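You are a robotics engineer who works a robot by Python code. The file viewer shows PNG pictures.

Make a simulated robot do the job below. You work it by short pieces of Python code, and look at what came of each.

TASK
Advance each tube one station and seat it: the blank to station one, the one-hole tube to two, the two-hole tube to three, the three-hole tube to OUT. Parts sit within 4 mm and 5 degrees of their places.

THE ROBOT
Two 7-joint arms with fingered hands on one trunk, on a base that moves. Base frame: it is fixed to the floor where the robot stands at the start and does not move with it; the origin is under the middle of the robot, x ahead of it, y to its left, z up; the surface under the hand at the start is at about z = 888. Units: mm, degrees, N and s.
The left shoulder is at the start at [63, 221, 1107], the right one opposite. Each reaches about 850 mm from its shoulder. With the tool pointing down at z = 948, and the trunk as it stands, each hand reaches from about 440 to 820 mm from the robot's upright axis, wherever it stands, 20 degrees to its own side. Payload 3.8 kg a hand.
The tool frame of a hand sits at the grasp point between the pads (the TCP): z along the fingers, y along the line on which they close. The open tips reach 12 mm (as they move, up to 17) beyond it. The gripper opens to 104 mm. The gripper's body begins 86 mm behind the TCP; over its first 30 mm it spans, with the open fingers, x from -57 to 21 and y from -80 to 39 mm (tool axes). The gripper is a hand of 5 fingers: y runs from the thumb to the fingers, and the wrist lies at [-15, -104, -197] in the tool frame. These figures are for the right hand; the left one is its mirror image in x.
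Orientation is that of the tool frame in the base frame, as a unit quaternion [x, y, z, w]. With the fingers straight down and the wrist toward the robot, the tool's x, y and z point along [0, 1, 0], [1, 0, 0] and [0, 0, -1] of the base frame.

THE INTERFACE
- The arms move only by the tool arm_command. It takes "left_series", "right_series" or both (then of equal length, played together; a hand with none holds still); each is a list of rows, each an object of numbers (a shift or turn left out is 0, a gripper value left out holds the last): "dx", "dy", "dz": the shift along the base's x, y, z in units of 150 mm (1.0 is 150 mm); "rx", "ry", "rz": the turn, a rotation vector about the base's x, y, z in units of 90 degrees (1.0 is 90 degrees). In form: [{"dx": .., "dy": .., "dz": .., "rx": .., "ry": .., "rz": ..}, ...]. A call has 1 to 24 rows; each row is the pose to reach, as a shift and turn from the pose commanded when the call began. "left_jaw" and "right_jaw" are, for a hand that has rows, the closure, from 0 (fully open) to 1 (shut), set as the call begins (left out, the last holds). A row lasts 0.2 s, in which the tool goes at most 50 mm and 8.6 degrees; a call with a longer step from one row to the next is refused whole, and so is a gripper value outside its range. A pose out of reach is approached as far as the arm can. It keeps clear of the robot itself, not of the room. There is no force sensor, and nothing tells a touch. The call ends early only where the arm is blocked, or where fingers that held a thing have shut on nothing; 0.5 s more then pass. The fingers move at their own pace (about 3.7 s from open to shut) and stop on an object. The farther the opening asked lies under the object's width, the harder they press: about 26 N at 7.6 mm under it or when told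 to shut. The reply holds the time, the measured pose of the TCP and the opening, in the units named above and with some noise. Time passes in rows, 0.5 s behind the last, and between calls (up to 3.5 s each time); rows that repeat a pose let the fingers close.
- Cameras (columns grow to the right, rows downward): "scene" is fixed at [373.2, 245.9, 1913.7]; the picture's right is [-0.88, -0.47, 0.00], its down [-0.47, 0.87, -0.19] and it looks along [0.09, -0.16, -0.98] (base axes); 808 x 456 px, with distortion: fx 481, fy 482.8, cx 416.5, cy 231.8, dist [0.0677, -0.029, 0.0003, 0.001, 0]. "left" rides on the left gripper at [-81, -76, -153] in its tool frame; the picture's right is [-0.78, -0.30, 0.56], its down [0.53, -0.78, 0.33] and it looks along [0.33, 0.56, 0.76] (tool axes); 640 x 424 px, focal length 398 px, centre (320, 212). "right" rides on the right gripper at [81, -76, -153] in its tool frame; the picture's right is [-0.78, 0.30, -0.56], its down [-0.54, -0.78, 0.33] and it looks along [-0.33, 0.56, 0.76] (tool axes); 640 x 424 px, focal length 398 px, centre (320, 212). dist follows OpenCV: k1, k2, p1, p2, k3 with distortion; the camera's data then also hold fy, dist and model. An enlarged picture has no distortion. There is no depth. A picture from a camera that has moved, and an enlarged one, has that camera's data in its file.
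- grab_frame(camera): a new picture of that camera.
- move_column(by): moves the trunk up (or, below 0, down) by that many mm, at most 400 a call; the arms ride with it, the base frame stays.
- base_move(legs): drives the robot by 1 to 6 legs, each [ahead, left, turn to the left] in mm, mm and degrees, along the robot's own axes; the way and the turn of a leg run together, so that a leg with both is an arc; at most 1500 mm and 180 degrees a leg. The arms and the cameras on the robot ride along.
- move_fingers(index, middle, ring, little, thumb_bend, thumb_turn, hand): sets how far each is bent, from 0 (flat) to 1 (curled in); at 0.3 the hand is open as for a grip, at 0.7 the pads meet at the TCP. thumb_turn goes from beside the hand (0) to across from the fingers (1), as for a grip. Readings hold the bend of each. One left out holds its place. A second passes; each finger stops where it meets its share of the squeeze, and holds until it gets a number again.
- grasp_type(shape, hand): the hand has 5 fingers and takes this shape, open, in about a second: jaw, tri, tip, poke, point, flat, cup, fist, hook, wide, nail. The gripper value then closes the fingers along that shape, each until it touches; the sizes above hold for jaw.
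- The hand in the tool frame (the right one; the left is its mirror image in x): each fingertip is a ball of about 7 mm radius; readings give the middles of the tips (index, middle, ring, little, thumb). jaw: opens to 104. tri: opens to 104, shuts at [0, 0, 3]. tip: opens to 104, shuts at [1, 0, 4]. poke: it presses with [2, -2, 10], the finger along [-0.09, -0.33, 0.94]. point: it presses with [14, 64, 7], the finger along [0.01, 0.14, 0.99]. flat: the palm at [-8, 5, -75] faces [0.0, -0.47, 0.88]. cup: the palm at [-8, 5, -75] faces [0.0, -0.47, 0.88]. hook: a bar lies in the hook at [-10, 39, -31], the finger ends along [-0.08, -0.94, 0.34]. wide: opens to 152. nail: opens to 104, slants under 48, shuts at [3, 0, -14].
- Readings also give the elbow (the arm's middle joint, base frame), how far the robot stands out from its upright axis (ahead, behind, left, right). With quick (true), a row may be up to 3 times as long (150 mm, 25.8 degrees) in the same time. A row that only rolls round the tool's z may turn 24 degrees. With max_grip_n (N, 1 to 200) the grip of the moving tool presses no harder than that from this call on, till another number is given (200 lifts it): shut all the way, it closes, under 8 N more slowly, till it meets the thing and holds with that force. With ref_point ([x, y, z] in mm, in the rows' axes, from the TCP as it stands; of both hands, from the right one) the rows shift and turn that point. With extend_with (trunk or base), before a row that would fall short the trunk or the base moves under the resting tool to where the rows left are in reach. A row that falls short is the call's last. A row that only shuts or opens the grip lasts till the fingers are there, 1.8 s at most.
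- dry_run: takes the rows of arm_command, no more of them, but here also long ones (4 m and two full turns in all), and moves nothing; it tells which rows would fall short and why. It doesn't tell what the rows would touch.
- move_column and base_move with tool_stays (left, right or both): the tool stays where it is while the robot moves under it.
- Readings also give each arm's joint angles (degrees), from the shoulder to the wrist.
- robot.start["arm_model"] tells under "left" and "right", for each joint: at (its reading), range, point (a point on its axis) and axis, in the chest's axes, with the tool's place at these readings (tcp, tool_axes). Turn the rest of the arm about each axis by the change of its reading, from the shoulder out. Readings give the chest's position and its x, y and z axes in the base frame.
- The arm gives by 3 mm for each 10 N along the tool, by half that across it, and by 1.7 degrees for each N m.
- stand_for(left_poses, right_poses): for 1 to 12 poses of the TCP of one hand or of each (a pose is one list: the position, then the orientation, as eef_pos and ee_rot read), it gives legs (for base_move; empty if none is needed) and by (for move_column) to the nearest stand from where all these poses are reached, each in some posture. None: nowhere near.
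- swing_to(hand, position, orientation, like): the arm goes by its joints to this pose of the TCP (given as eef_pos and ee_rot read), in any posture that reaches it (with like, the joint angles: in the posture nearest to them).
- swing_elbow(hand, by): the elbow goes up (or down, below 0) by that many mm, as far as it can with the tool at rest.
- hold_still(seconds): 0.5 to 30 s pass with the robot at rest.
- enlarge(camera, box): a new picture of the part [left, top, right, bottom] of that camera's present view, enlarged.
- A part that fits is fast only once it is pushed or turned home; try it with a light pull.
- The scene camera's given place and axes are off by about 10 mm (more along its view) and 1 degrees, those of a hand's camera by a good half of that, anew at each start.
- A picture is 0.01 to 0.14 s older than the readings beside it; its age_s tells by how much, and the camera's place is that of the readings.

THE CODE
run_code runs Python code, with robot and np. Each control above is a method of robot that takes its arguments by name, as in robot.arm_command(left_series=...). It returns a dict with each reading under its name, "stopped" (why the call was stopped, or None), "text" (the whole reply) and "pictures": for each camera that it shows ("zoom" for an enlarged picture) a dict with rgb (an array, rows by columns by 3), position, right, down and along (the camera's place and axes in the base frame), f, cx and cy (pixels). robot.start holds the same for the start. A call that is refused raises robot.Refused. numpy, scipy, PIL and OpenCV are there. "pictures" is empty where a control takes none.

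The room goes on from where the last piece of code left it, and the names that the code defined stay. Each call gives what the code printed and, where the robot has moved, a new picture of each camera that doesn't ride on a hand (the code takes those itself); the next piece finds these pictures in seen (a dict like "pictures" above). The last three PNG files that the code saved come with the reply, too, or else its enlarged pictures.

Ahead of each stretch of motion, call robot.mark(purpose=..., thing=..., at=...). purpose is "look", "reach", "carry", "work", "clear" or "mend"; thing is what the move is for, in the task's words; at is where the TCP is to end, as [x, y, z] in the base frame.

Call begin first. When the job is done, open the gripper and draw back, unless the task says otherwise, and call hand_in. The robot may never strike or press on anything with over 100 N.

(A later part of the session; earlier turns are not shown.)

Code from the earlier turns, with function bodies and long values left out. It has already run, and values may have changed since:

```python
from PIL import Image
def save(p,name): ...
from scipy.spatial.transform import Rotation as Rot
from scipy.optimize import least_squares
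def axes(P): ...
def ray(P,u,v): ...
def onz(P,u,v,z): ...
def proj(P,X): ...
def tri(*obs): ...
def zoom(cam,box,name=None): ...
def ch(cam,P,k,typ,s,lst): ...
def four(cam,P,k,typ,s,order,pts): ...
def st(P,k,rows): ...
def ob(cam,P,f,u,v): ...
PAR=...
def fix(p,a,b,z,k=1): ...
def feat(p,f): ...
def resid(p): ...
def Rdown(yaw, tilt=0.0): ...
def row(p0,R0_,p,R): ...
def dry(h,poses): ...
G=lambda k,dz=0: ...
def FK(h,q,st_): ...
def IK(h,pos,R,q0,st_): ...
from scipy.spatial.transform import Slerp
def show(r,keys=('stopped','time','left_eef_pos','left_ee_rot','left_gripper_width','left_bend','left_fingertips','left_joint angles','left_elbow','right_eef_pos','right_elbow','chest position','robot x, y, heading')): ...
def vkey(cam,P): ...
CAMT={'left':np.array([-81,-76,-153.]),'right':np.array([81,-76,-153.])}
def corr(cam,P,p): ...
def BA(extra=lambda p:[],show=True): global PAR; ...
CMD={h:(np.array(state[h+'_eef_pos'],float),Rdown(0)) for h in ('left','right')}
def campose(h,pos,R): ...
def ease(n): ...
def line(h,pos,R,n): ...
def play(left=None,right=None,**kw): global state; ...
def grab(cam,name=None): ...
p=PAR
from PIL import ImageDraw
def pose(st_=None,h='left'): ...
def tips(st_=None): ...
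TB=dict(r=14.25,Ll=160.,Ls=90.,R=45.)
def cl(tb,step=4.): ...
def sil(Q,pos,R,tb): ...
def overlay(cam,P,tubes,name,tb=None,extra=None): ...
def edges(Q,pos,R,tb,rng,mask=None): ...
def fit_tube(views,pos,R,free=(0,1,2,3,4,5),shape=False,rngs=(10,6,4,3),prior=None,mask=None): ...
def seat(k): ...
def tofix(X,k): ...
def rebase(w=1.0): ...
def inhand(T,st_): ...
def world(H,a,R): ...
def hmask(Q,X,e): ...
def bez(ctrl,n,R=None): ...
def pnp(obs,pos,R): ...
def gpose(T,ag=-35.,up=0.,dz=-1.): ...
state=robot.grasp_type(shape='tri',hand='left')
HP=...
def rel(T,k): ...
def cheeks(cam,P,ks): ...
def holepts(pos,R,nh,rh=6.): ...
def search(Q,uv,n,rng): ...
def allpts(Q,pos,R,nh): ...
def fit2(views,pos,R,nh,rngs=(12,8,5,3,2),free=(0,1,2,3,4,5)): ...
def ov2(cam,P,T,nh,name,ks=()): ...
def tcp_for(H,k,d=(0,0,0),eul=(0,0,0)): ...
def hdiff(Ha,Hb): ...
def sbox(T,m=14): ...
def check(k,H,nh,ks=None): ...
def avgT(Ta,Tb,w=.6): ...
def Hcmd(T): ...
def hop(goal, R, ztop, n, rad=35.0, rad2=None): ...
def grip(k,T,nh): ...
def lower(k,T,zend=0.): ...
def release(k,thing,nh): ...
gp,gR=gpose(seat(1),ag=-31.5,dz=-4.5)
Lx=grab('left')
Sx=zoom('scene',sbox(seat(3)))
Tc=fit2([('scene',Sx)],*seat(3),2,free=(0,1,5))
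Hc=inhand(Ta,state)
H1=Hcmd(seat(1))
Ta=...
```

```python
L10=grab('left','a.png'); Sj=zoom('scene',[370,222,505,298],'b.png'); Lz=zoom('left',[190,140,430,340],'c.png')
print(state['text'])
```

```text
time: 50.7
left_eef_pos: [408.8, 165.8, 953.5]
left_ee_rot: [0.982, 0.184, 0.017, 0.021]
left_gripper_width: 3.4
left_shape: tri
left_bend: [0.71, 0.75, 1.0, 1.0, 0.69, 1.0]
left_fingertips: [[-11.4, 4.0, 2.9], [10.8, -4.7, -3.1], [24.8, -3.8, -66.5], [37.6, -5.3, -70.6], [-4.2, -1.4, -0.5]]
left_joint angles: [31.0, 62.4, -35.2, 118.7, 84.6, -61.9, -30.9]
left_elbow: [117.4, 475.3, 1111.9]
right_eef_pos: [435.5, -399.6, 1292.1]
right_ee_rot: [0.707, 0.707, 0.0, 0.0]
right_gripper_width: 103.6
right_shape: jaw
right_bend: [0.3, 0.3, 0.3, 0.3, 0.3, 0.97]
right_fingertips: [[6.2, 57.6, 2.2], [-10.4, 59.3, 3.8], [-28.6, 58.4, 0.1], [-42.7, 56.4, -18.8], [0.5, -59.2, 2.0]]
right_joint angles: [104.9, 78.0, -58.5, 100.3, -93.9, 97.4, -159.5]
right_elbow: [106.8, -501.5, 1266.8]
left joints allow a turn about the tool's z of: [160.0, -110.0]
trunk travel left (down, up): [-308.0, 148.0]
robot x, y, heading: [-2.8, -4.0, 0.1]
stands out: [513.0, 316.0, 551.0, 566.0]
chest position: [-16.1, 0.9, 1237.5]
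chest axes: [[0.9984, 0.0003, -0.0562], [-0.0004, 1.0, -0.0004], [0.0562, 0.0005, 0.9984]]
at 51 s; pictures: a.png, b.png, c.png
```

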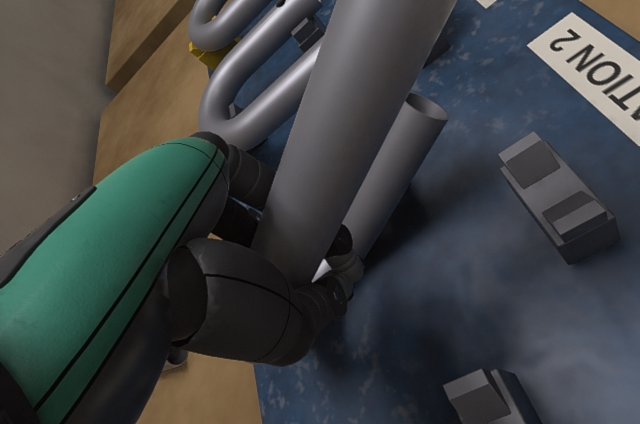

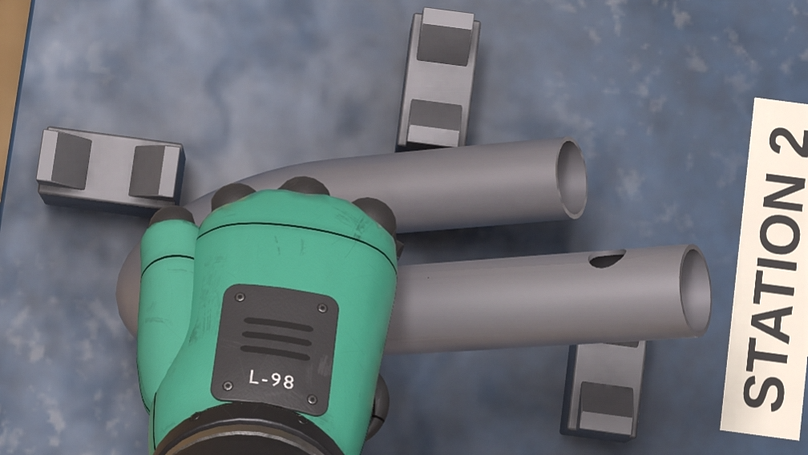

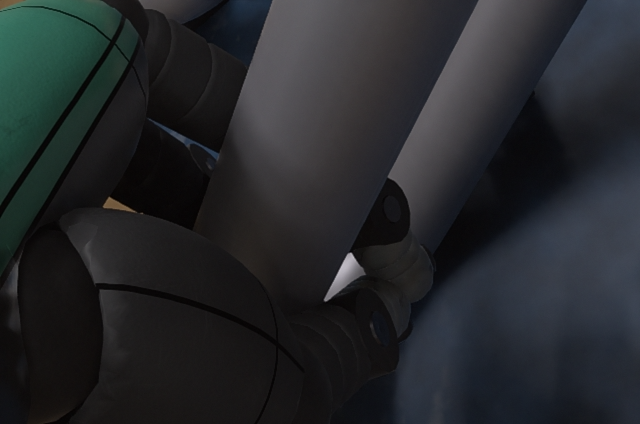

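```python
g=pnp([('scene',Sj,[-160,45,0],(695,291)),('scene',Sj,[-90,-45,0],(571,180)),('left',L10,[-90,-45,0],(427,107)),('scene',Sj,[-135,45,13],(607,258)),('left',L10,[-45,45,0],(303,235)),('left',L10,[-115,45,0],(388,20))],
      fix(p,0,20,950,2),seat(2)[1]*Rot.from_euler('xyz',[60,20,10],degrees=True))
print(rel(g,2))
HPs=HP.copy()
HP=np.array([(0,255),(95,180),(190,125),(265,150),(243,245),(310,290),(335,220),(370,270),(310,370),(170,370),(140,424),(0,424)],np.float32)
Tm=fit2([('scene',Sj),('left',L10)],*g,0,rngs=(16,12,8,5,3,2)); print(rel(Tm,2))
ov2('left',L10,Tm,1,'a.png',(2,)); ov2('scene',Sj,Tm,1,'b.png')
C,_=cl(TB); W=Tm[0]+Tm[1].apply(C); a,R=pose()
for i in list(range(0,98,5))+[97]: print(C[i],tofix(W[i],2)[0],'tool',R.inv().apply(W[i]-a))
print('tips in tube',Tm[1].inv().apply(tips()-Tm[0])); print('tips fix',tofix(tips(),2)); print('COM',tofix(Tm[0]+Tm[1].apply([-32.8,8,0]),2))
```

```text
[ 20.8   -9.84   7.1    2.16  -3.79  -9.07  16.75   0.41  -2.68  12.98 -18.43  25.96]
(array([-26.35,  38.48,  14.55]), array([57.91, 29.09, 15.31]))
fit n [20, 39] med 0.29 d [-2.85  7.87  2.14 -0.38 -1.68  4.68]
(array([-25.71,  41.11,  22.75]), array([58.06, 24.23, 16.49]))
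[-158.   45.    0.] [-155.6    27.48  122.42] tool [-119.95   24.65 -103.38]
[-138.25   45.      0.  ] [-138.33   32.59  114.31] tool [-102.87   19.23  -95.08]
[-118.5   45.     0. ] [-121.06   37.7   106.2 ] tool [-85.79  13.82 -86.78]
[-98.75  45.     0.  ] [-103.79   42.82   98.1 ] tool [-68.7    8.4  -78.48]
[-79.  45.   0.] [-86.52  47.93  89.99] tool [-51.62   2.98 -70.18]
[-59.25  45.     0.  ] [-69.25  53.04  81.89] tool [-34.53  -2.43 -61.88]
[-39.5  45.    0. ] [-51.98  58.15  73.78] tool [-17.45  -7.85 -53.58]
[-19.75  45.     0.  ] [-34.71  63.27  65.68] tool [ -0.37 -13.27 -45.28]
[ 0. 45.  0.] [-17.44  68.38  57.57] tool [ 16.72 -18.68 -36.98]
[19.02 40.78  0.  ] [-1.59 70.75 46.5 ] tool [ 32.29 -21.5  -25.63]
[34.47 28.93  0.  ] [ 9.74 67.56 30.98] tool [ 43.21 -19.01  -9.69]
[43.47 11.65  0.  ] [14.43 59.42 13.92] tool [ 47.41 -11.67   7.85]
[44.32 -7.81  0.  ] [11.6  47.84 -1.49] tool [44.12 -0.85 23.71]
[ 36.86 -25.81   0.  ] [  1.77  35.   -12.35] tool [33.94 11.41 34.92]
[ 22.5  -38.97   0.  ] [-13.2   23.31 -16.64] tool [18.8  22.83 39.37]
[  3.92 -44.83   0.  ] [-30.52  14.95 -13.55] tool [ 1.51 31.25 36.23]
[-16.76 -45.     0.  ] [-48.64   9.49  -5.2 ] tool [-16.41  37.02  27.68]
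[-37.71 -45.     0.  ] [-66.96   4.07   3.4 ] tool [-34.54  42.76  18.87]
[-58.67 -45.     0.  ] [-85.28  -1.36  12.  ] tool [-52.66  48.51  10.07]
[-79.62 -45.     0.  ] [-103.6    -6.78   20.6 ] tool [-70.78  54.26   1.26]
[-88. -45.   0.] [-110.93   -8.95   24.04] tool [-78.03  56.56  -2.26]
tips in tube [[-13.78  -5.48 -12.57]
 [  5.29   8.84  -6.57]
 [ -9.49  61.74  28.07]
 [  0.27  68.51  34.53]
 [ -7.5    1.79 -12.  ]]
tips fix [[-44.42  43.67  18.1 ]
 [-22.42  52.77  24.25]
 [-10.06  54.96  87.96]
 [  2.62  56.72  92.31]
 [-37.33  49.27  21.42]]
COM [[-52.92  37.46  42.4 ]]
at 51 s; pictures: a.png, b.png
```

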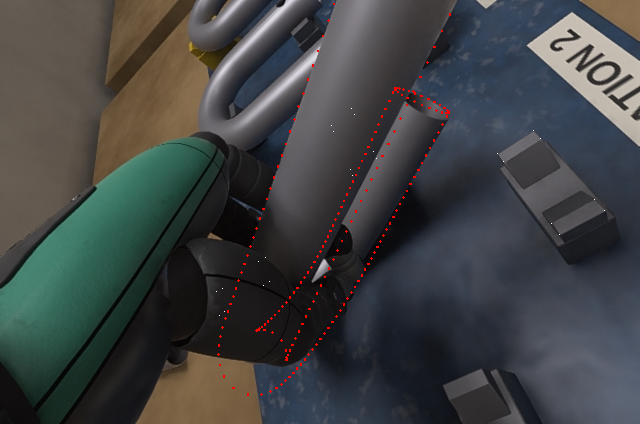

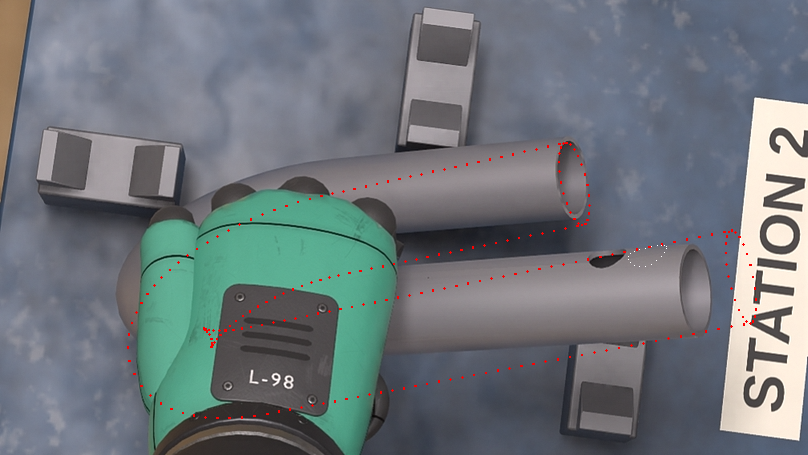

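```python
def dense():
    C=[[a,45,0] for a in np.arange(-160,0,.5)]+[[45*np.cos(f),45*np.sin(f),0] for f in np.linspace(np.pi/2,-np.pi/2,280)]+[[a,-45,0] for a in np.arange(0,-90,-.5)]
    return np.array(C,float)
DC=dense(); PART={'L':DC[:380],'S':DC[540:],'B':DC[320:600]}
def pnp2(pts,sils,pos,R):
    def un(x): return pos+x[:3],R*Rot.from_rotvec(np.radians(x[3:]))
    rays=[(ray(corr(c,P,PAR),*uv),PART[k]) for c,P,k,uv in sils]; pr=[(ray(corr(c,P,PAR),*uv),X) for c,P,X,uv in pts]
    def f(x):
        a,Rr_=un(x); r=[]
        for (o,d),X in pr: r+=list(np.cross(a+Rr_.apply(X)-o,d))
        for (o,d),C in rays: r.append(np.linalg.norm(np.cross(a+Rr_.apply(C)-o,d),axis=1).min()-14)
        return np.array(r)
    s=least_squares(f,np.zeros(6),diff_step=None,x_scale=1.); print(s.fun); return un(s.x)
g=pnp2([('scene',Sj,[-160,45,0],(695,291)),('scene',Sj,[-90,-45,0],(571,180)),('left',L10,[-90,-45,0],(427,107)),('scene',Sj,[-135,45,13],(607,258))],
  [('left',L10,'L',(335,0)),('left',L10,'L',(457,0)),('left',L10,'L',(272,185)),('left',L10,'L',(345,218)),('left',L10,'S',(372,248)),('scene',Sj,'L',(420,264)),('scene',Sj,'L',(420,351)),('scene',Sj,'S',(350,157)),('scene',Sj,'S',(420,231)),('scene',Sj,'B',(117,292)),('scene',Sj,'B',(260,174))],*g)
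print(rel(g,2))
Tm=fit2([('scene',Sj),('left',L10)],*g,0,rngs=(5,3,2)); print(rel(Tm,2))
ov2('left',L10,Tm,1,'a.png',(2,)); ov2('scene',Sj,Tm,1,'b.png')
W=Tm[0]+Tm[1].apply(C); a,R=pose()
for i in list(range(0,98,5))+[97]: print(C[i],tofix(W[i],2)[0],'tool',R.inv().apply(W[i]-a))
print('tips in tube',Tm[1].inv().apply(tips()-Tm[0])); print('tips fix',tofix(tips(),2)); print('COM',tofix(Tm[0]+Tm[1].apply([-32.8,8,0]),2))
```

```text
[-0.07  0.17 -0.02  0.42 -0.47  0.07  0.57  0.33 -0.08  0.12  0.16 -0.03  0.55 -0.12  0.06  0.27 -0.22 -0.41 -0.41  0.18 -0.56 -0.53 -0.27]
(array([-19.58,  25.47,   8.22]), array([57.53, 28.29,  8.  ]))
fit n [112, 76] med 0.25 d [-0.23  0.79  0.01 -0.7   0.26  0.28]
(array([-19.53,  25.91,   8.92]), array([57.03, 28.19,  8.43]))
[-158.   45.    0.] [-143.23   32.33  116.84] tool [-107.7    19.59  -97.72]
[-138.25   45.      0.  ] [-126.01   34.88  107.51] tool [-90.71  16.68 -88.08]
[-118.5   45.     0. ] [-108.79   37.43   98.18] tool [-73.73  13.76 -78.43]
[-98.75  45.     0.  ] [-91.57  39.98  88.85] tool [-56.74  10.84 -68.79]
[-79.  45.   0.] [-74.35  42.54  79.52] tool [-39.75   7.93 -59.15]
[-59.25  45.     0.  ] [-57.13  45.09  70.19] tool [-22.76   5.01 -49.51]
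[-39.5  45.    0. ] [-39.91  47.64  60.86] tool [ -5.77   2.09 -39.87]
[-19.75  45.     0.  ] [-22.69  50.19  51.53] tool [ 11.21  -0.82 -30.22]
[ 0. 45.  0.] [-5.47 52.74 42.2 ] tool [ 28.2   -3.74 -20.58]
[19.02 40.78  0.  ] [ 9.79 52.68 30.1 ] tool [43.15 -4.19 -8.1 ]
[34.47 28.93  0.  ] [19.56 47.61 14.03] tool [52.47  0.16  8.44]
[43.47 11.65  0.  ] [22.01 38.47 -3.  ] tool [54.43  8.49 25.94]
[44.32 -7.81  0.  ] [ 16.67  26.97 -17.79] tool [48.65 19.25 41.12]
[ 36.86 -25.81   0.  ] [  4.55  15.28 -27.58] tool [36.22 30.41 51.13]
[ 22.5  -38.97   0.  ] [-12.08   5.57 -30.53] tool [19.46 39.89 54.1 ]
[  3.92 -44.83   0.  ] [-30.11  -0.32 -26.08] tool [ 1.52 45.91 49.47]
[-16.76 -45.     0.  ] [-48.2   -3.1  -16.44] tool [-16.33  49.06  39.51]
[-37.71 -45.     0.  ] [-66.46  -5.8   -6.54] tool [-34.35  52.15  29.28]
[-58.67 -45.     0.  ] [-84.73  -8.51   3.36] tool [-52.37  55.25  19.05]
[-79.62 -45.     0.  ] [-103.    -11.22   13.26] tool [-70.39  58.34   8.82]
[-88. -45.   0.] [-110.3   -12.3    17.22] tool [-77.6   59.58   4.73]
tips in tube [[-23.74   9.61 -19.07]
 [ -6.29  26.45 -15.03]
 [-25.33  78.73  18.46]
 [-16.1   86.96  23.93]
 [-18.41  17.62 -19.23]]
tips fix [[-44.42  43.67  18.1 ]
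 [-22.42  52.77  24.25]
 [-10.06  54.96  87.96]
 [  2.62  56.72  92.31]
 [-37.33  49.27  21.42]]
COM [[-45.63  26.44  30.33]]
at 51 s; pictures: a.png, b.png
```

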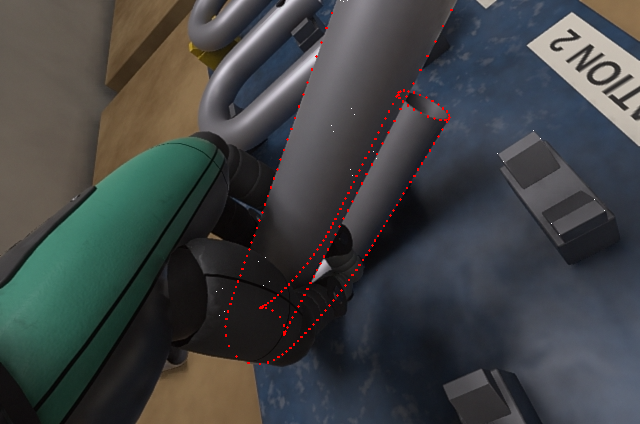

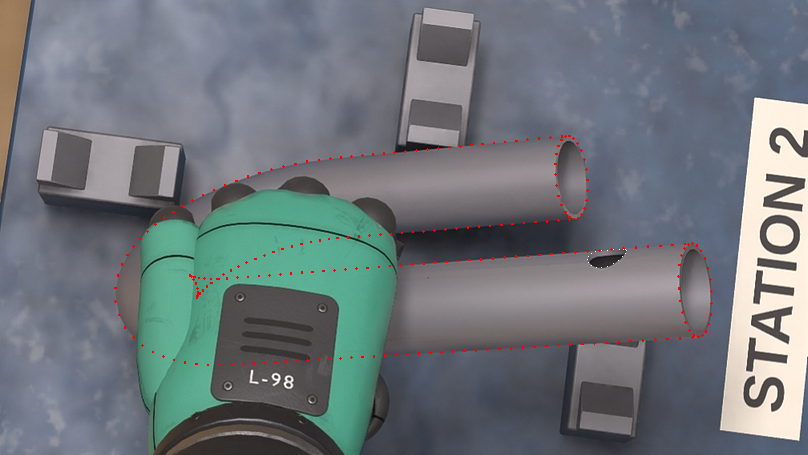

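```python
def report(T,k=2):
    a,R=pose(); print('pose',rel(T,k))
    for c in ([-160,45,0],[-135,45,0],[-33,45,0],[0,45,0],[45,0,0],[22.5,-39,0],[0,-45,0],[-65,-45,0],[-90,-45,0],[-32.8,8,0]):
        w=T[0]+T[1].apply(c); print(c,tofix(w,k)[0],'tool',R.inv().apply(w-a))
    print('lowest',tofix(T[0]+T[1].apply(DC),k)[:,2].min(),'tips in tube',T[1].inv().apply(tips()-T[0])[[0,1,4]].round(1).tolist())
robot.mark(purpose='mend',thing='one-hole tube',at=[float(x) for x in gpose(seat(2),ag=-25,dz=-15)[0]])
play(left=line('left',[409.5,165,955.5],CMD['left'][1],4))
L11=grab('left'); Sk=zoom('scene',[370,222,505,298])
ov2('left',L11,Tm,1,'a.png',(2,)); ov2('scene',Sk,Tm,1,'b.png'); _=zoom('left',[190,140,430,340],'c.png')
```

```text
stopped None
time 52.0
left_eef_pos [409.4, 165.9, 955.6]
left_ee_rot [0.983, 0.184, 0.008, 0.017]
left_gripper_width 0.9
left_bend [0.71, 0.75, 1.0, 1.0, 0.71, 1.0]
left_fingertips [[-9.4, 6.0, 3.0], [8.1, -5.3, -2.8], [25.1, -2.6, -64.7], [37.6, -5.3, -70.6], [-2.7, -1.4, -0.2]]
left_joint angles [31.9, 62.2, -35.2, 118.7, 85.1, -63.5, -30.1]
left_elbow [122.3, 469.6, 1113.0]
right_eef_pos [439.5, -400.6, 1291.2]
right_elbow [109.1, -501.0, 1266.4]
chest position [-11.5, -1.2, 1238.3]
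robot x, y, heading [-2.5, -4.2, 0.1]
cmd [409.5 165.  955.5] rot err [0.12 0.   0.28]
at 52 s; pictures: scene, a.png, b.png, c.png
```

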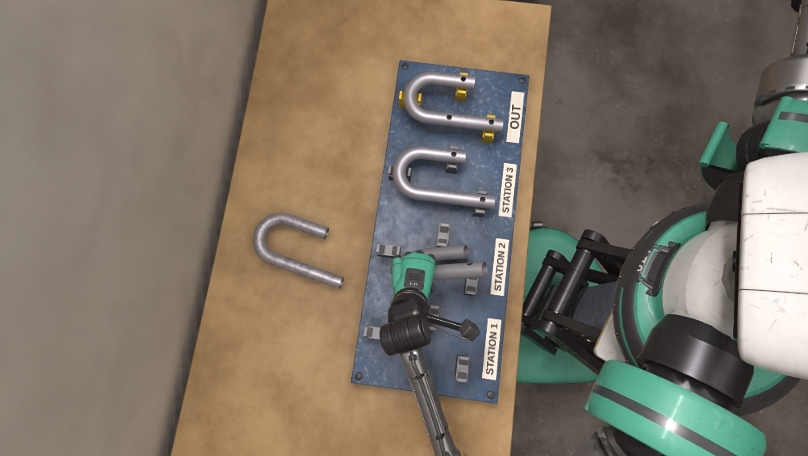

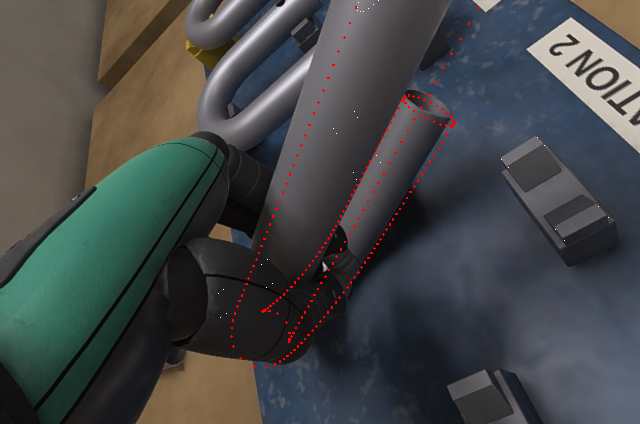

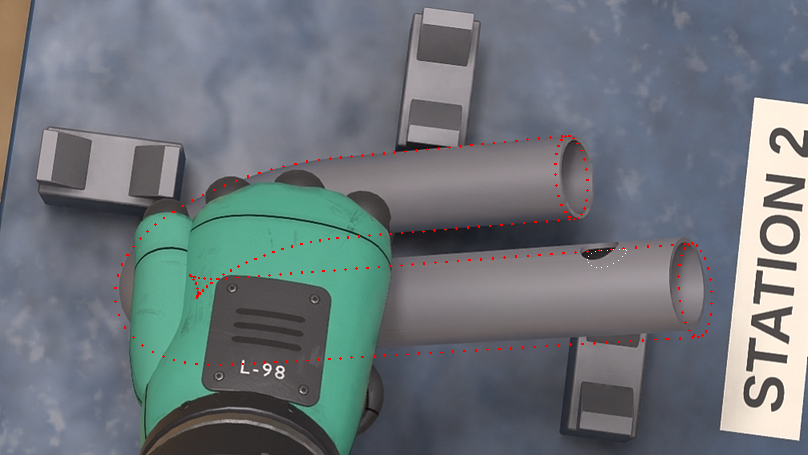

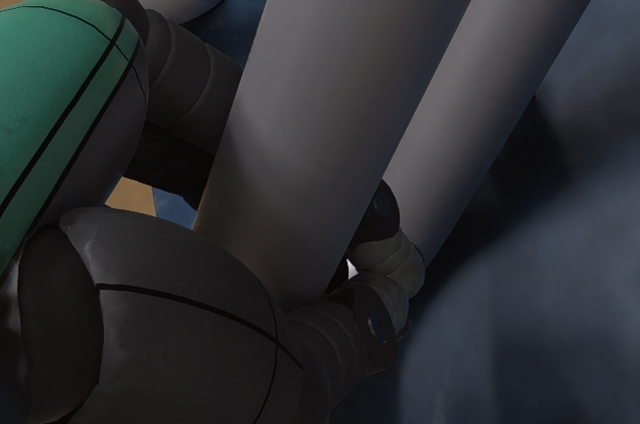

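```python
g=pnp2([('scene',Sk,[-160,45,0],(687,283)),('scene',Sk,[-90,-45,0],(576,178)),('left',L11,[-90,-45,0],(429,105)),('scene',Sk,[-135,45,13],(600,251))],
  [('left',L11,'L',(327,0)),('left',L11,'L',(448,0)),('left',L11,'L',(271,180)),('left',L11,'L',(341,218)),('scene',Sk,'L',(420,257)),('scene',Sk,'L',(420,344)),('scene',Sk,'S',(350,159)),('scene',Sk,'S',(420,231)),('scene',Sk,'B',(119,290))],*Tm)
Tm2=fit2([('scene',Sk),('left',L11)],*g,0,rngs=(5,3,2)); report(Tm2)
ov2('left',L11,Tm2,1,'a.png',(2,)); ov2('scene',Sk,Tm2,1,'b.png')
Lz=zoom('left',[200,160,400,330]); im=(np.clip((Lz['rgb']/255.)**.6*1.3,0,1)*255).astype(np.uint8); Q=corr('left',Lz,PAR); im=Image.fromarray(im); d=ImageDraw.Draw(im)
for X,c in zip(tips(),['red','lime','cyan','yellow','magenta']):
    u,v=proj(Q,X)[0]; rr=7*Q['f']/((X-Q['position'])@Q['along']); d.ellipse([u-rr,v-rr,u+rr,v+rr],outline=c)
im.save('c.png')
```

```text
[-0.05  0.12 -0.02  0.04 -0.45  0.08  0.68  0.22  0.03  0.39  0.53 -0.1   0.33 -0.49 -0.26 -0.24 -0.48 -0.51 -0.31 -0.71 -0.44]
fit n [101, 78] med 0.31 d [ 0.07 -0.32  0.45 -0.49 -0.18  0.03]
pose (array([-20.32,  24.31,  11.53]), array([58.54, 30.21,  7.83]))
[-160, 45, 0] [-141.37   31.37  125.21] tool [-107.96   19.59 -102.39]
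[-135, 45, 0] [-119.96   34.32  112.63] tool [-86.66  16.29 -89.72]
[-33, 45, 0] [-32.64  46.32  61.3 ] tool [  0.23   2.81 -38.02]
[0, 45, 0] [-4.39 50.21 44.7 ] tool [ 28.34  -1.55 -21.3 ]
[45, 0, 0] [ 18.2   29.61 -11.12] tool [50.3  17.11 35.44]
[22.5, -39, 0] [-14.87   4.51 -28.54] tool [16.95 41.41 53.45]
[0, -45, 0] [-36.26  -1.59 -21.65] tool [-4.4  47.66 46.57]
[-65, -45, 0] [-91.91  -9.24  11.06] tool [-59.77  56.25  13.63]
[-90, -45, 0] [-113.31  -12.19   23.64] tool [-81.07  59.55   0.96]
[-32.8, 8, 0] [-45.57  25.05  33.93] tool [-13.06  23.01 -10.02]
lowest -28.63711481838834 tips in tube [[-20.8, 8.8, -18.1], [-7.4, 25.7, -18.5], [-15.8, 17.7, -20.4]]
at 52 s; pictures: a.png, b.png, c.png
```

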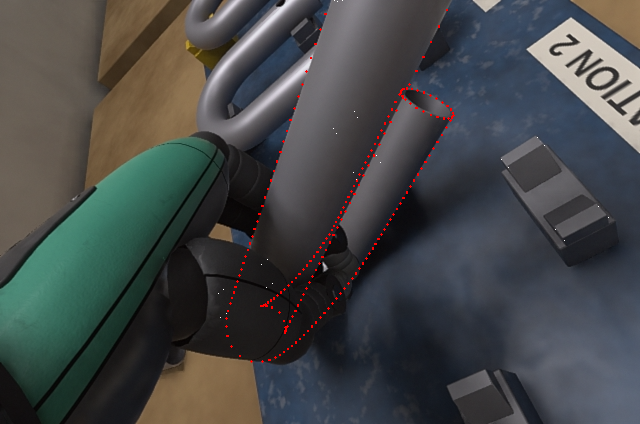

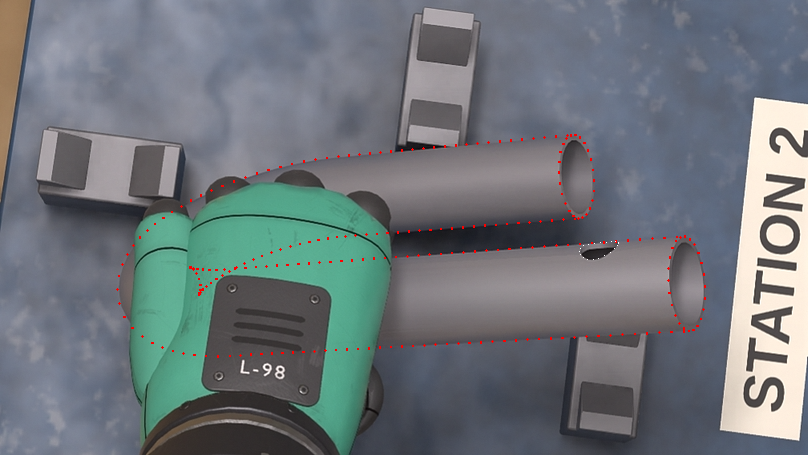

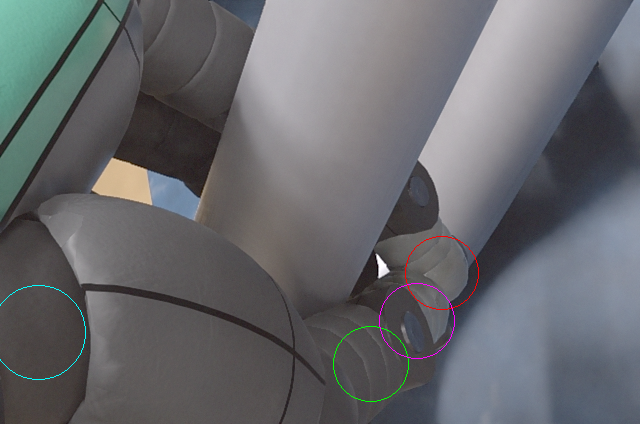

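```python
Hm=Hcmd(Tm2); Hmc=inhand(Tm2,state)
def boxes(k0):
    B_=[]
    for k in (1,2,3,4):
        o=-(k-k0)*170.
        B_+=[((20,o-11,-44),(70,o+11,-2.7)),((-76,o-70,-44),(-54,o-20,-2.7)),((-146,o+20,-44),(-124,o+70,-2.7))]
    return np.array(B_)
def clear(W,k0):
    X=tofix(W,k0); B_=boxes(k0); d=np.maximum(np.maximum(B_[None,:,0]-X[:,None],X[:,None]-B_[None,:,1]),0)
    return min(np.linalg.norm(d,axis=2).min(),(X[:,2]+44).min())
d0,e0=rel(Tm2,2); rho=44.
d1=np.array([0,-45+45*np.cos(np.radians(rho)),19+45*np.sin(np.radians(rho))])
sl=Slerp([0,1],Rot.from_euler('xyz',[e0,[rho,0,0]],degrees=True)); pathA=[]
for s in ease(12):
    sz=1-(1-s)**2.5; sxy=s**2
    d=np.array([d0[0]+(d1[0]-d0[0])*sxy,d0[1]+(d1[1]-d0[1])*sxy,d0[2]+(d1[2]-d0[2])*sz+10*np.sin(np.pi*s)])
    pathA.append(tcp_for(Hm,2,d,sl(min(s**1.4,1)).as_euler('xyz',degrees=True)))
q=np.array(state['left_joint angles'])
for x in pathA:
    T=world(Hm,*x); q,e=IK('left',*x,q,state)
    print(tofix(x[0],2)[0],'clear',round(clear(T[0]+T[1].apply(DC),2)-14,1),'cam',tofix(x[0]+x[1].apply(CAMT['left']),2)[0].round(),q.round(),round(e,1),FK('left',q,state)[2][3].round())
def legpose(H,rho_h,rho,da=0.,db=0.,dz=0.):
    # hand held at the roll rho_h, long leg where a tube hinged in the short cradle at rho has it
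    c,s=np.cos(np.radians(rho)),np.sin(np.radians(rho)); ch_,sh=np.cos(np.radians(rho_h)),np.sin(np.radians(rho_h))
    return tcp_for(H,2,(da,db-45+90*c-45*ch_,dz+90*s-45*sh),(rho_h,0,0))
pathB=[legpose(Hm,44,r_) for r_ in (44,35,25,15,6)]
for x in pathB:
    q,e=IK('left',*x,q,state); print(tofix(x[0],2)[0],'cam',tofix(x[0]+x[1].apply(CAMT['left']),2)[0].round(),q.round(),round(e,1),FK('left',q,state)[2][3].round(),FK('left',q,state)[2][5].round())
print(tofix(x[0]+x[1].apply(np.array(state['left_fingertips'])),2))
r=dry('left',pathA+pathB)
```

```text
[-32.77  46.85  28.01] clear -0.8 cam [-116.  129.  177.] [ 32.  63. -35. 119.  86. -63. -31.] 0.0 [ 120.  472. 1117.]
[-32.72  46.62  34.9 ] clear -1.7 cam [-118.  130.  182.] [ 32.  63. -34. 120.  86. -63. -30.] 0.0 [ 119.  474. 1120.]
[-32.48  45.93  42.8 ] clear -3.0 cam [-122.  131.  186.] [ 32.  64. -33. 122.  86. -62. -30.] 0.0 [ 117.  476. 1124.]
[-31.87  44.51  50.47] clear 0.3 cam [-126.  132.  189.] [ 31.  66. -33. 123.  85. -60. -30.] 0.0 [ 113.  479. 1128.]
[-30.74  42.14  56.66] clear 6.2 cam [-132.  133.  188.] [ 30.  67. -32. 125.  84. -58. -31.] 0.0 [ 109.  482. 1132.]
[-29.    38.72  60.44] clear 10.9 cam [-137.  134.  183.] [ 29.  68. -31. 127.  82. -55. -31.] 0.0 [ 104.  485. 1135.]
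[-26.66  34.34  61.49] clear 13.6 cam [-142.  134.  174.] [ 27.  69. -31. 129.  79. -51. -32.] 0.0 [  99.  487. 1138.]
[-23.86  29.28  60.19] clear 15.2 cam [-146.  132.  162.] [ 25.  70. -31. 130.  75. -46. -32.] 0.0 [  94.  489. 1138.]
[-20.85  23.99  57.42] clear 16.7 cam [-148.  131.  148.] [ 23.  70. -31. 131.  71. -42. -33.] 0.0 [  90.  489. 1137.]
[-17.96  19.    54.2 ] clear 13.4 cam [-149.  128.  135.] [ 21.  70. -31. 131.  67. -39. -33.] 0.0 [  88.  488. 1134.]
[-15.51  14.86  51.37] clear 10.1 cam [-150.  126.  124.] [ 20.  69. -31. 131.  63. -36. -33.] 0.0 [  86.  487. 1130.]
[-13.8   11.99  49.41] clear 7.7 cam [-150.  125.  117.] [ 19.  69. -32. 131.  61. -35. -33.] 0.0 [  84.  487. 1127.]
[-13.8   11.99  30.41] cam [-150.  125.   98.] [ 17.  68. -33. 130.  59. -33. -34.] 0.0 [  82.  484. 1121.] [ 318.  254. 1111.]
[-13.8   20.97  19.51] cam [-150.  134.   87.] [ 15.  70. -33. 129.  60. -30. -36.] 0.0 [  76.  488. 1128.] [ 315.  263. 1100.]
[-13.8   28.82   5.93] cam [-150.  142.   73.] [ 13.  71. -34. 128.  60. -26. -37.] 0.0 [  72.  491. 1132.] [ 312.  270. 1086.]
[-13.8   34.18  -8.82] cam [-150.  147.   59.] [ 12.  71. -35. 127.  61. -24. -39.] 0.0 [  69.  491. 1132.] [ 310.  275. 1072.]
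[-13.8   36.76 -22.7 ] cam [-150.  150.   45.] [ 11.  71. -36. 126.  60. -22. -41.] 0.0 [  67.  490. 1128.] [ 309.  277. 1058.]
[[-21.12  30.24 -28.82]
 [ -7.59  42.56 -17.28]
 [-24.79  55.6   43.23]
 [-16.76  59.65  54.07]
 [-16.01  38.18 -24.25]]
every row is in reach
left fingertips at the last pose, as now bent (base frame): [[426.0, 154.0, 905.0], [435.0, 170.0, 917.0], [413.0, 176.0, 977.0], [419.0, 182.0, 987.0], [428.0, 162.0, 909.0]]
at 52 s; pictures: scene
```

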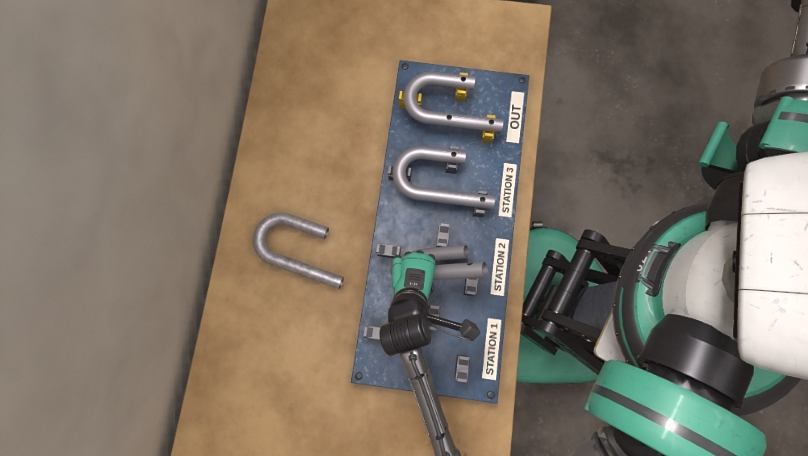

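```python
pathA=[]
for s in ease(13):
    sz=1-(1-s)**3; sxy=s**2.2; bump=min(1,s*7)*(1-s)
    d=np.array([d0[0]+(d1[0]-d0[0])*sxy-3*bump,d0[1]+(d1[1]-d0[1])*sxy+6*bump,d0[2]+(d1[2]-d0[2])*sz+8*np.sin(np.pi*s)])
    pathA.append(tcp_for(Hm,2,d,sl(min(s**1.5,1)).as_euler('xyz',degrees=True)))
cs=[]
for x in pathA:
    T=world(Hm,*x); cs.append(round(clear(T[0]+T[1].apply(DC),2)-14,1))
print(np.array(cs))
def look(guess,nh=0,rngs=(18,12,8,5,3,2)):
    global Lx,Sx
    Lx=grab('left'); Sx=zoom('scene',[365,215,510,300]); T=fit2([('scene',Sx),('left',Lx)],*guess,nh,rngs=rngs); report(T)
    ov2('left',Lx,T,1,'a.png',(2,)); ov2('scene',Sx,T,1,'b.png',(2,)); return T
if min(cs)>-0.3:
    play(left=pathA); Tm3=look(world(Hmc,*pose()))
```

```text
[ 0.8  2.4  3.   3.2  6.1 10.  12.7 13.8 14.3 15.4 12.5  9.7  7.7]
stopped None
time 55.0
left_eef_pos [439.0, 138.2, 982.2]
left_ee_rot [0.945, 0.139, 0.286, 0.071]
left_gripper_width 1.9
left_bend [0.7, 0.74, 1.0, 1.0, 0.71, 1.0]
left_fingertips [[-9.4, 6.0, 3.0], [9.6, -4.2, -2.8], [25.1, -2.6, -64.7], [37.6, -5.3, -70.6], [-4.1, 0.1, 0.1]]
left_joint angles [19.3, 68.1, -31.8, 131.7, 59.9, -35.7, -32.4]
left_elbow [83.1, 485.0, 1124.1]
right_eef_pos [439.7, -400.4, 1290.9]
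right_elbow [106.6, -501.1, 1266.9]
chest position [-11.5, -1.2, 1238.3]
robot x, y, heading [-2.6, -4.1, 0.1]
cmd [439.66 139.19 981.81] rot err [-0.03  0.19  0.25]
fit n [158, 83] med 0.25 d [-0.82 -3.67 -3.49  3.32 -0.43 -2.15]
pose (array([ -2.08, -14.42,  45.48]), array([47.38,  1.41, -1.86]))
[-160, 45, 0] [-160.14   21.2    82.51] tool [-107.03   16.65 -102.8 ]
[-135, 45, 0] [-135.16   20.39   81.89] tool [-86.03  14.   -89.5 ]
[-33, 45, 0] [-33.25  17.08  79.39] tool [ -0.35   3.18 -35.22]
[0, 45, 0] [-0.28 16.01 78.58] tool [ 27.37  -0.32 -17.66]
[45, 0, 0] [ 42.89 -15.88  44.37] tool [46.42 17.51 40.39]
[22.5, -39, 0] [ 18.84 -41.52  16.24] tool [11.28 39.49 57.96]
[0, -45, 0] [ -3.88 -44.85  12.38] tool [-10.12  44.9   50.53]
[-65, -45, 0] [-68.82 -42.74  13.97] tool [-64.72  51.79  15.94]
[-90, -45, 0] [-93.8  -41.93  14.58] tool [-85.72  54.44   2.64]
[-32.8, 8, 0] [-34.53  -7.94  52.17] tool [-15.6   21.75  -7.08]
lowest 12.357140237279054 tips in tube [[-20.6, 10.9, -15.2], [-6.6, 28.3, -15.1], [-17.0, 18.2, -17.3]]
at 55 s; pictures: scene, a.png, b.png
```

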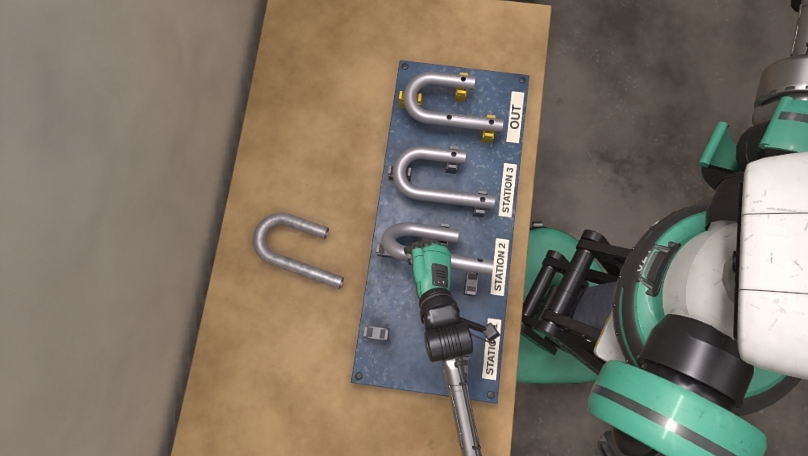

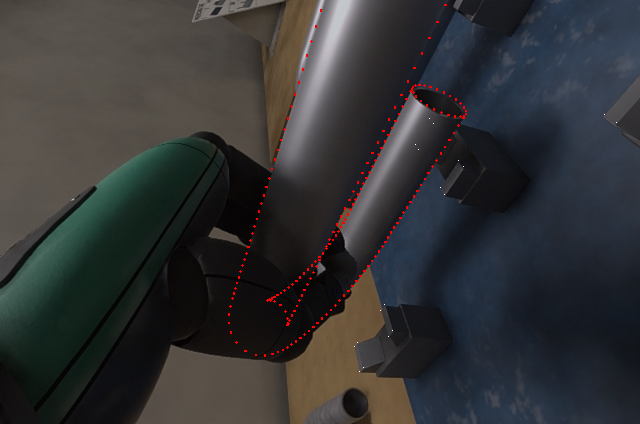

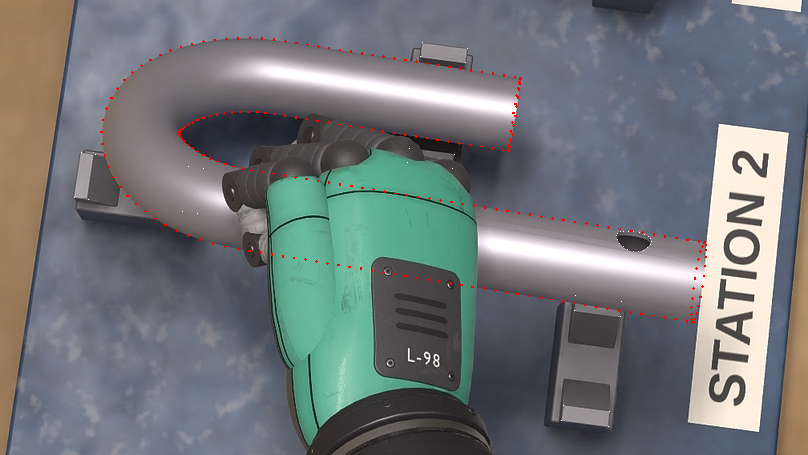

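```python
Hm=Hcmd(Tm3); rh=47.4
path=[legpose(Hm,rh,rh,dz=11),legpose(Hm,rh,rh,dz=5),legpose(Hm,rh,rh,dz=0.5)]+[legpose(Hm,rh,r_) for r_ in (44,40,35,30,26,24)]
play(left=path)
def hinged(r_):
    return seat(2)[0]+seat(2)[1].apply([0,-45+45*np.cos(np.radians(r_)),45*np.sin(np.radians(r_))]),seat(2)[1]*Rot.from_euler('x',r_,degrees=True)
Tm4=look(hinged(24))
```

```text
stopped None
time 57.2
left_eef_pos [432.6, 157.3, 941.7]
left_ee_rot [0.939, 0.155, 0.299, 0.065]
left_gripper_width 0.6
left_bend [0.69, 0.75, 1.0, 1.0, 0.72, 1.0]
left_fingertips [[-8.5, 7.2, 4.0], [9.7, -5.3, -3.2], [25.0, -4.0, -66.1], [37.6, -5.3, -70.6], [-5.4, 2.1, -0.8]]
left_joint angles [11.1, 71.1, -32.1, 130.1, 52.4, -26.6, -30.1]
left_elbow [69.2, 490.5, 1133.7]
right_eef_pos [439.7, -400.7, 1290.8]
right_elbow [106.6, -501.1, 1266.9]
chest position [-11.5, -1.5, 1238.3]
robot x, y, heading [-2.6, -4.1, 0.1]
cmd [433.29 159.   939.51] rot err [-0.26  0.12  0.52]
fit n [107, 24] med 0.43 d [-2.19  7.22  0.85  1.61  1.12  3.98]
pose (array([-2.19,  2.36, 22.01]), array([25.59, -0.65,  4.09]))
[-160, 45, 0] [-164.89   31.42   39.63] tool [-110.37   21.84 -105.12]
[-135, 45, 0] [-139.95   33.2    39.91] tool [-89.22  17.64 -92.48]
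[-33, 45, 0] [-38.22  40.47  41.07] tool [ -2.9   0.5 -40.9]
[0, 45, 0] [-5.3  42.83 41.45] tool [ 25.02  -5.04 -24.21]
[45, 0, 0] [42.69  5.57 22.53] tool [53.89 22.22 25.52]
[22.5, -39, 0] [ 22.95 -31.11   5.43] tool [26.87 56.17 37.53]
[0, -45, 0] [  0.92 -38.11   2.58] tool [ 6.6  64.59 29.75]
[-65, -45, 0] [-63.91 -42.74   1.84] tool [-48.4   75.51  -3.12]
[-90, -45, 0] [-88.84 -44.52   1.56] tool [-69.56  79.71 -15.76]
[-32.8, 8, 0] [-35.46   7.22  25.1 ] tool [-10.31  29.1  -18.62]
lowest 1.5631084718305601 tips in tube [[-16.2, 11.8, -26.5], [-2.3, 29.5, -20.7], [-15.1, 19.2, -25.1]]
at 57 s; pictures: scene, a.png, b.png
```

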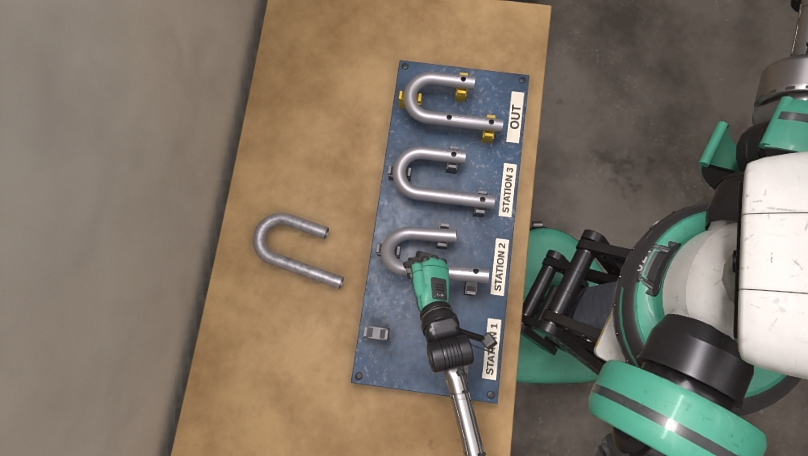

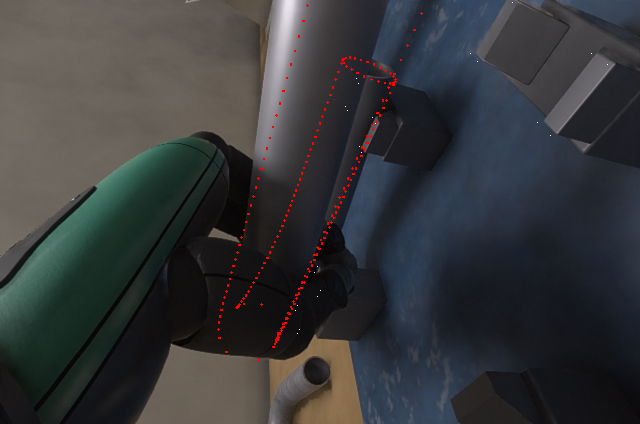

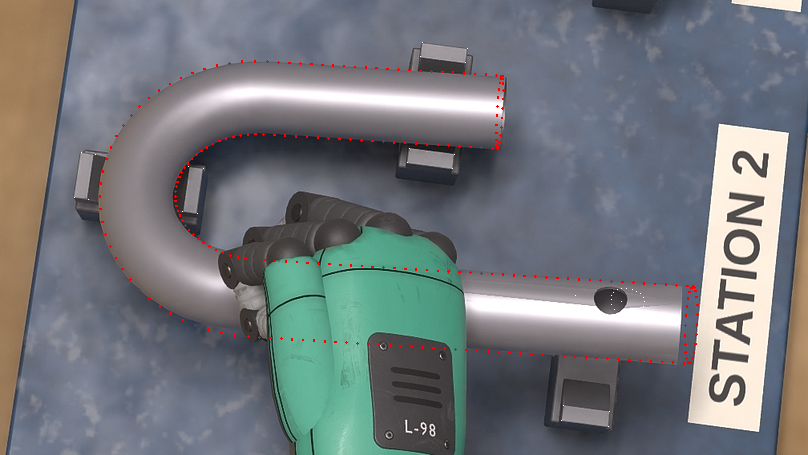

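```python
g=pnp2([('scene',Sx,[-135,45,13.3],(610,300)),('scene',Sx,[-90,-45,0],(502,112)),('left',Lx,[-90,-45,0],(371,68))],
  [('left',Lx,'L',(273,0)),('left',Lx,'L',(384,0)),('left',Lx,'L',(252,180)),('left',Lx,'L',(330,205)),('scene',Sx,'L',(500,274)),('scene',Sx,'L',(500,352)),('scene',Sx,'L',(670,285)),('scene',Sx,'S',(350,66)),('scene',Sx,'S',(350,139)),('scene',Sx,'B',(99,200))],*Tm4)
Tm4=fit2([('scene',Sx),('left',Lx)],*g,1,rngs=(5,3,2)); report(Tm4)
ov2('left',Lx,Tm4,1,'a.png',(2,)); ov2('scene',Sx,Tm4,1,'b.png',(2,))
print(tofix(tips(),2))
```

```text
[ 0.1   0.75 -0.12 -0.51 -1.11  0.21  0.91  0.79 -0.05 -0.05 -1.11 -0.06 -0.04 -0.75  0.74  0.14  0.48 -0.38 -0.12]
fit n [168, 64] med 0.26 d [-0.3   1.    1.23 -0.56 -0.4   0.45]
pose (array([-0.32,  0.04, 15.04]), array([27.17,  6.01,  2.38]))
[-160, 45, 0] [-158.82   33.52   52.21] tool [ -98.39   21.89 -112.61]
[-135, 45, 0] [-133.98   34.55   49.6 ] tool [-78.91  17.81 -97.48]
[-33, 45, 0] [-32.63  38.77  38.93] tool [  0.58   1.13 -35.77]
[0, 45, 0] [ 0.16 40.13 35.47] tool [ 26.29  -4.26 -15.81]
[45, 0, 0] [44.39  1.9  10.33] tool [48.59 22.98 37.2 ]
[22.5, -39, 0] [ 21.62 -33.77  -5.02] tool [20.   56.65 45.94]
[0, -45, 0] [ -0.8  -40.05  -5.39] tool [ 0.76 64.94 35.77]
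[-65, -45, 0] [-65.39 -42.74   1.41] tool [-49.89  75.56  -3.56]
[-90, -45, 0] [-90.23 -43.77   4.02] tool [-69.37  79.65 -18.68]
[-32.8, 8, 0] [-32.83   5.81  22.1 ] tool [ -9.76  29.55 -14.45]
lowest -5.9304165456660485 tips in tube [[-17.0, 15.0, -23.3], [-5.1, 33.9, -16.9], [-16.7, 22.5, -22.1]]
[[-19.66  23.22   2.99]
 [ -6.94  37.64  16.02]
 [-27.76  51.68  75.7 ]
 [-19.44  54.41  85.9 ]
 [-19.1   29.4    7.48]]
at 57 s; pictures: a.png, b.png
```

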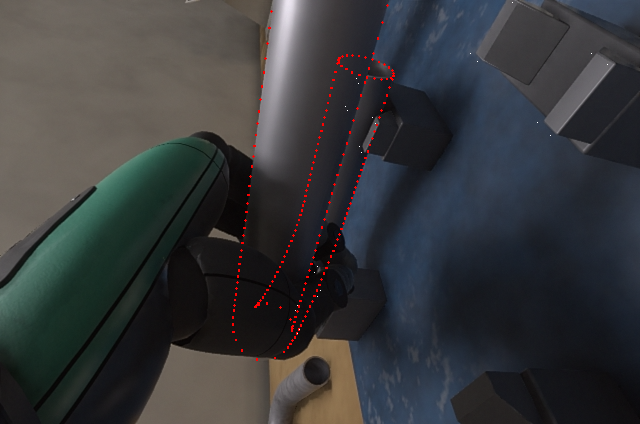

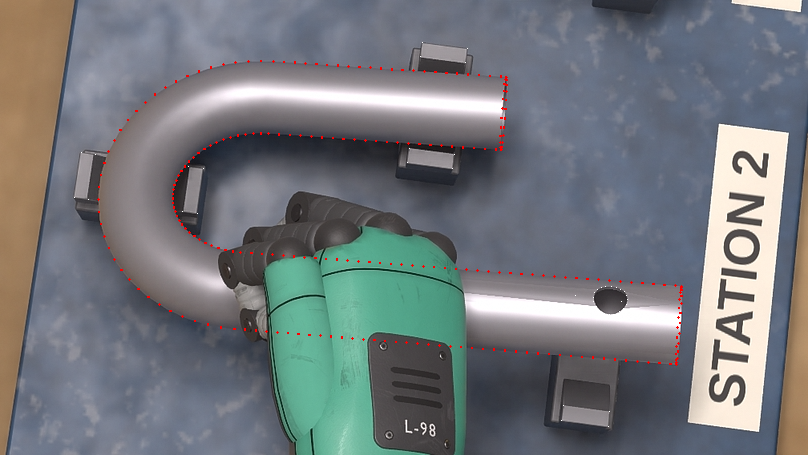

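```python
Hm=Hcmd(Tm4); d0,e0=rel(Tm4,2); leg0=tofix(Tm4[0]+Tm4[1].apply([-33,45,0]),2)[0]
def by_leg(H,leg,eul):
    Rr_=Rot.from_euler('xyz',eul,degrees=True); return tcp_for(H,2,np.array(leg)-Rr_.apply([-33,45,0]),eul)
path=[]
for s in ease(7):
    s2=1-(1-s)**2
    path.append(by_leg(Hm,[leg0[0]+(-33-leg0[0])*s,leg0[1]+(44.5-leg0[1])*s2,leg0[2]+(7-leg0[2])*s],[e0[0],e0[1]-5.5*s,e0[2]-3*s2]))
x=path[-1]; print(tofix(x[0]+x[1].apply(np.array(state['left_fingertips'])),2),tofix(x[0]+x[1].apply(CAMT['left']),2))
play(left=path)
g=(seat(2)[0]+[0,0,2.5],seat(2)[1]*Rot.from_euler('xyz',[5,2,0],degrees=True))
Tm5=look(g,nh=1); print(tofix(tips(),2))
```

```text
[[-16.    29.61 -29.69]
 [ -3.78  43.19 -15.35]
 [-29.54  58.35  42.09]
 [-22.13  60.53  53.09]
 [-15.51  35.74 -25.12]] [[-151.21  153.04   27.85]]
stopped None
time 59.1
left_eef_pos [434.3, 163.8, 912.3]
left_ee_rot [0.929, 0.123, 0.343, 0.062]
left_gripper_width 0.0
left_bend [0.69, 0.75, 1.0, 1.0, 0.74, 0.99]
left_fingertips [[-8.9, 7.5, 3.6], [9.7, -5.3, -3.2], [25.7, -3.1, -66.7], [37.6, -5.3, -70.6], [-5.0, 0.7, 0.0]]
left_joint angles [7.3, 70.8, -34.3, 127.0, 48.0, -18.7, -36.0]
left_elbow [57.3, 493.9, 1127.7]
right_eef_pos [439.5, -400.8, 1290.8]
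right_elbow [109.1, -504.4, 1269.9]
chest position [-11.7, -1.5, 1238.3]
robot x, y, heading [-2.6, -4.1, 0.1]
cmd [433.72 164.16 909.62] rot err [-0.23 -0.05  0.66]
fit n [167, 31] med 0.24 d [-1.08  0.21  1.68  1.94  0.02 -1.85]
pose (array([-1.02,  0.06,  4.23]), array([ 6.87,  2.21, -1.84]))
[-160, 45, 0] [-159.18   49.84   15.79] tool [ -94.55   20.03 -119.86]
[-135, 45, 0] [-134.21   49.04   14.82] tool [ -75.6    16.37 -103.97]
[-33, 45, 0] [-32.34  45.77  10.89] tool [  1.72   1.42 -39.15]
[0, 45, 0] [ 0.62 44.71  9.61] tool [ 26.74  -3.42 -18.18]
[45, 0, 0] [43.92 -1.38  2.5 ] tool [56.63 32.27 25.21]
[22.5, -39, 0] [ 20.03 -39.35  -1.3 ] tool [35.91 72.22 23.73]
[0, -45, 0] [ -2.67 -44.58  -1.15] tool [18.29 81.16 11.41]
[-65, -45, 0] [-67.58 -42.5    1.36] tool [-30.98  90.68 -29.9 ]
[-90, -45, 0] [-92.55 -41.7    2.32] tool [-49.93  94.35 -45.79]
[-32.8, 8, 0] [-33.49   9.05   6.45] tool [ -1.6   36.16 -26.86]
lowest -1.4224703091352922 tips in tube [[-14.8, 24.2, -34.8], [-3.1, 40.2, -22.0], [-13.1, 32.2, -31.9]]
[[-16.1   28.79 -26.87]
 [ -3.43  42.75 -12.7 ]
 [-29.3   57.13  45.76]
 [-21.94  60.16  55.68]
 [-14.05  36.26 -23.07]]
at 59 s; pictures: scene, a.png, b.png
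```

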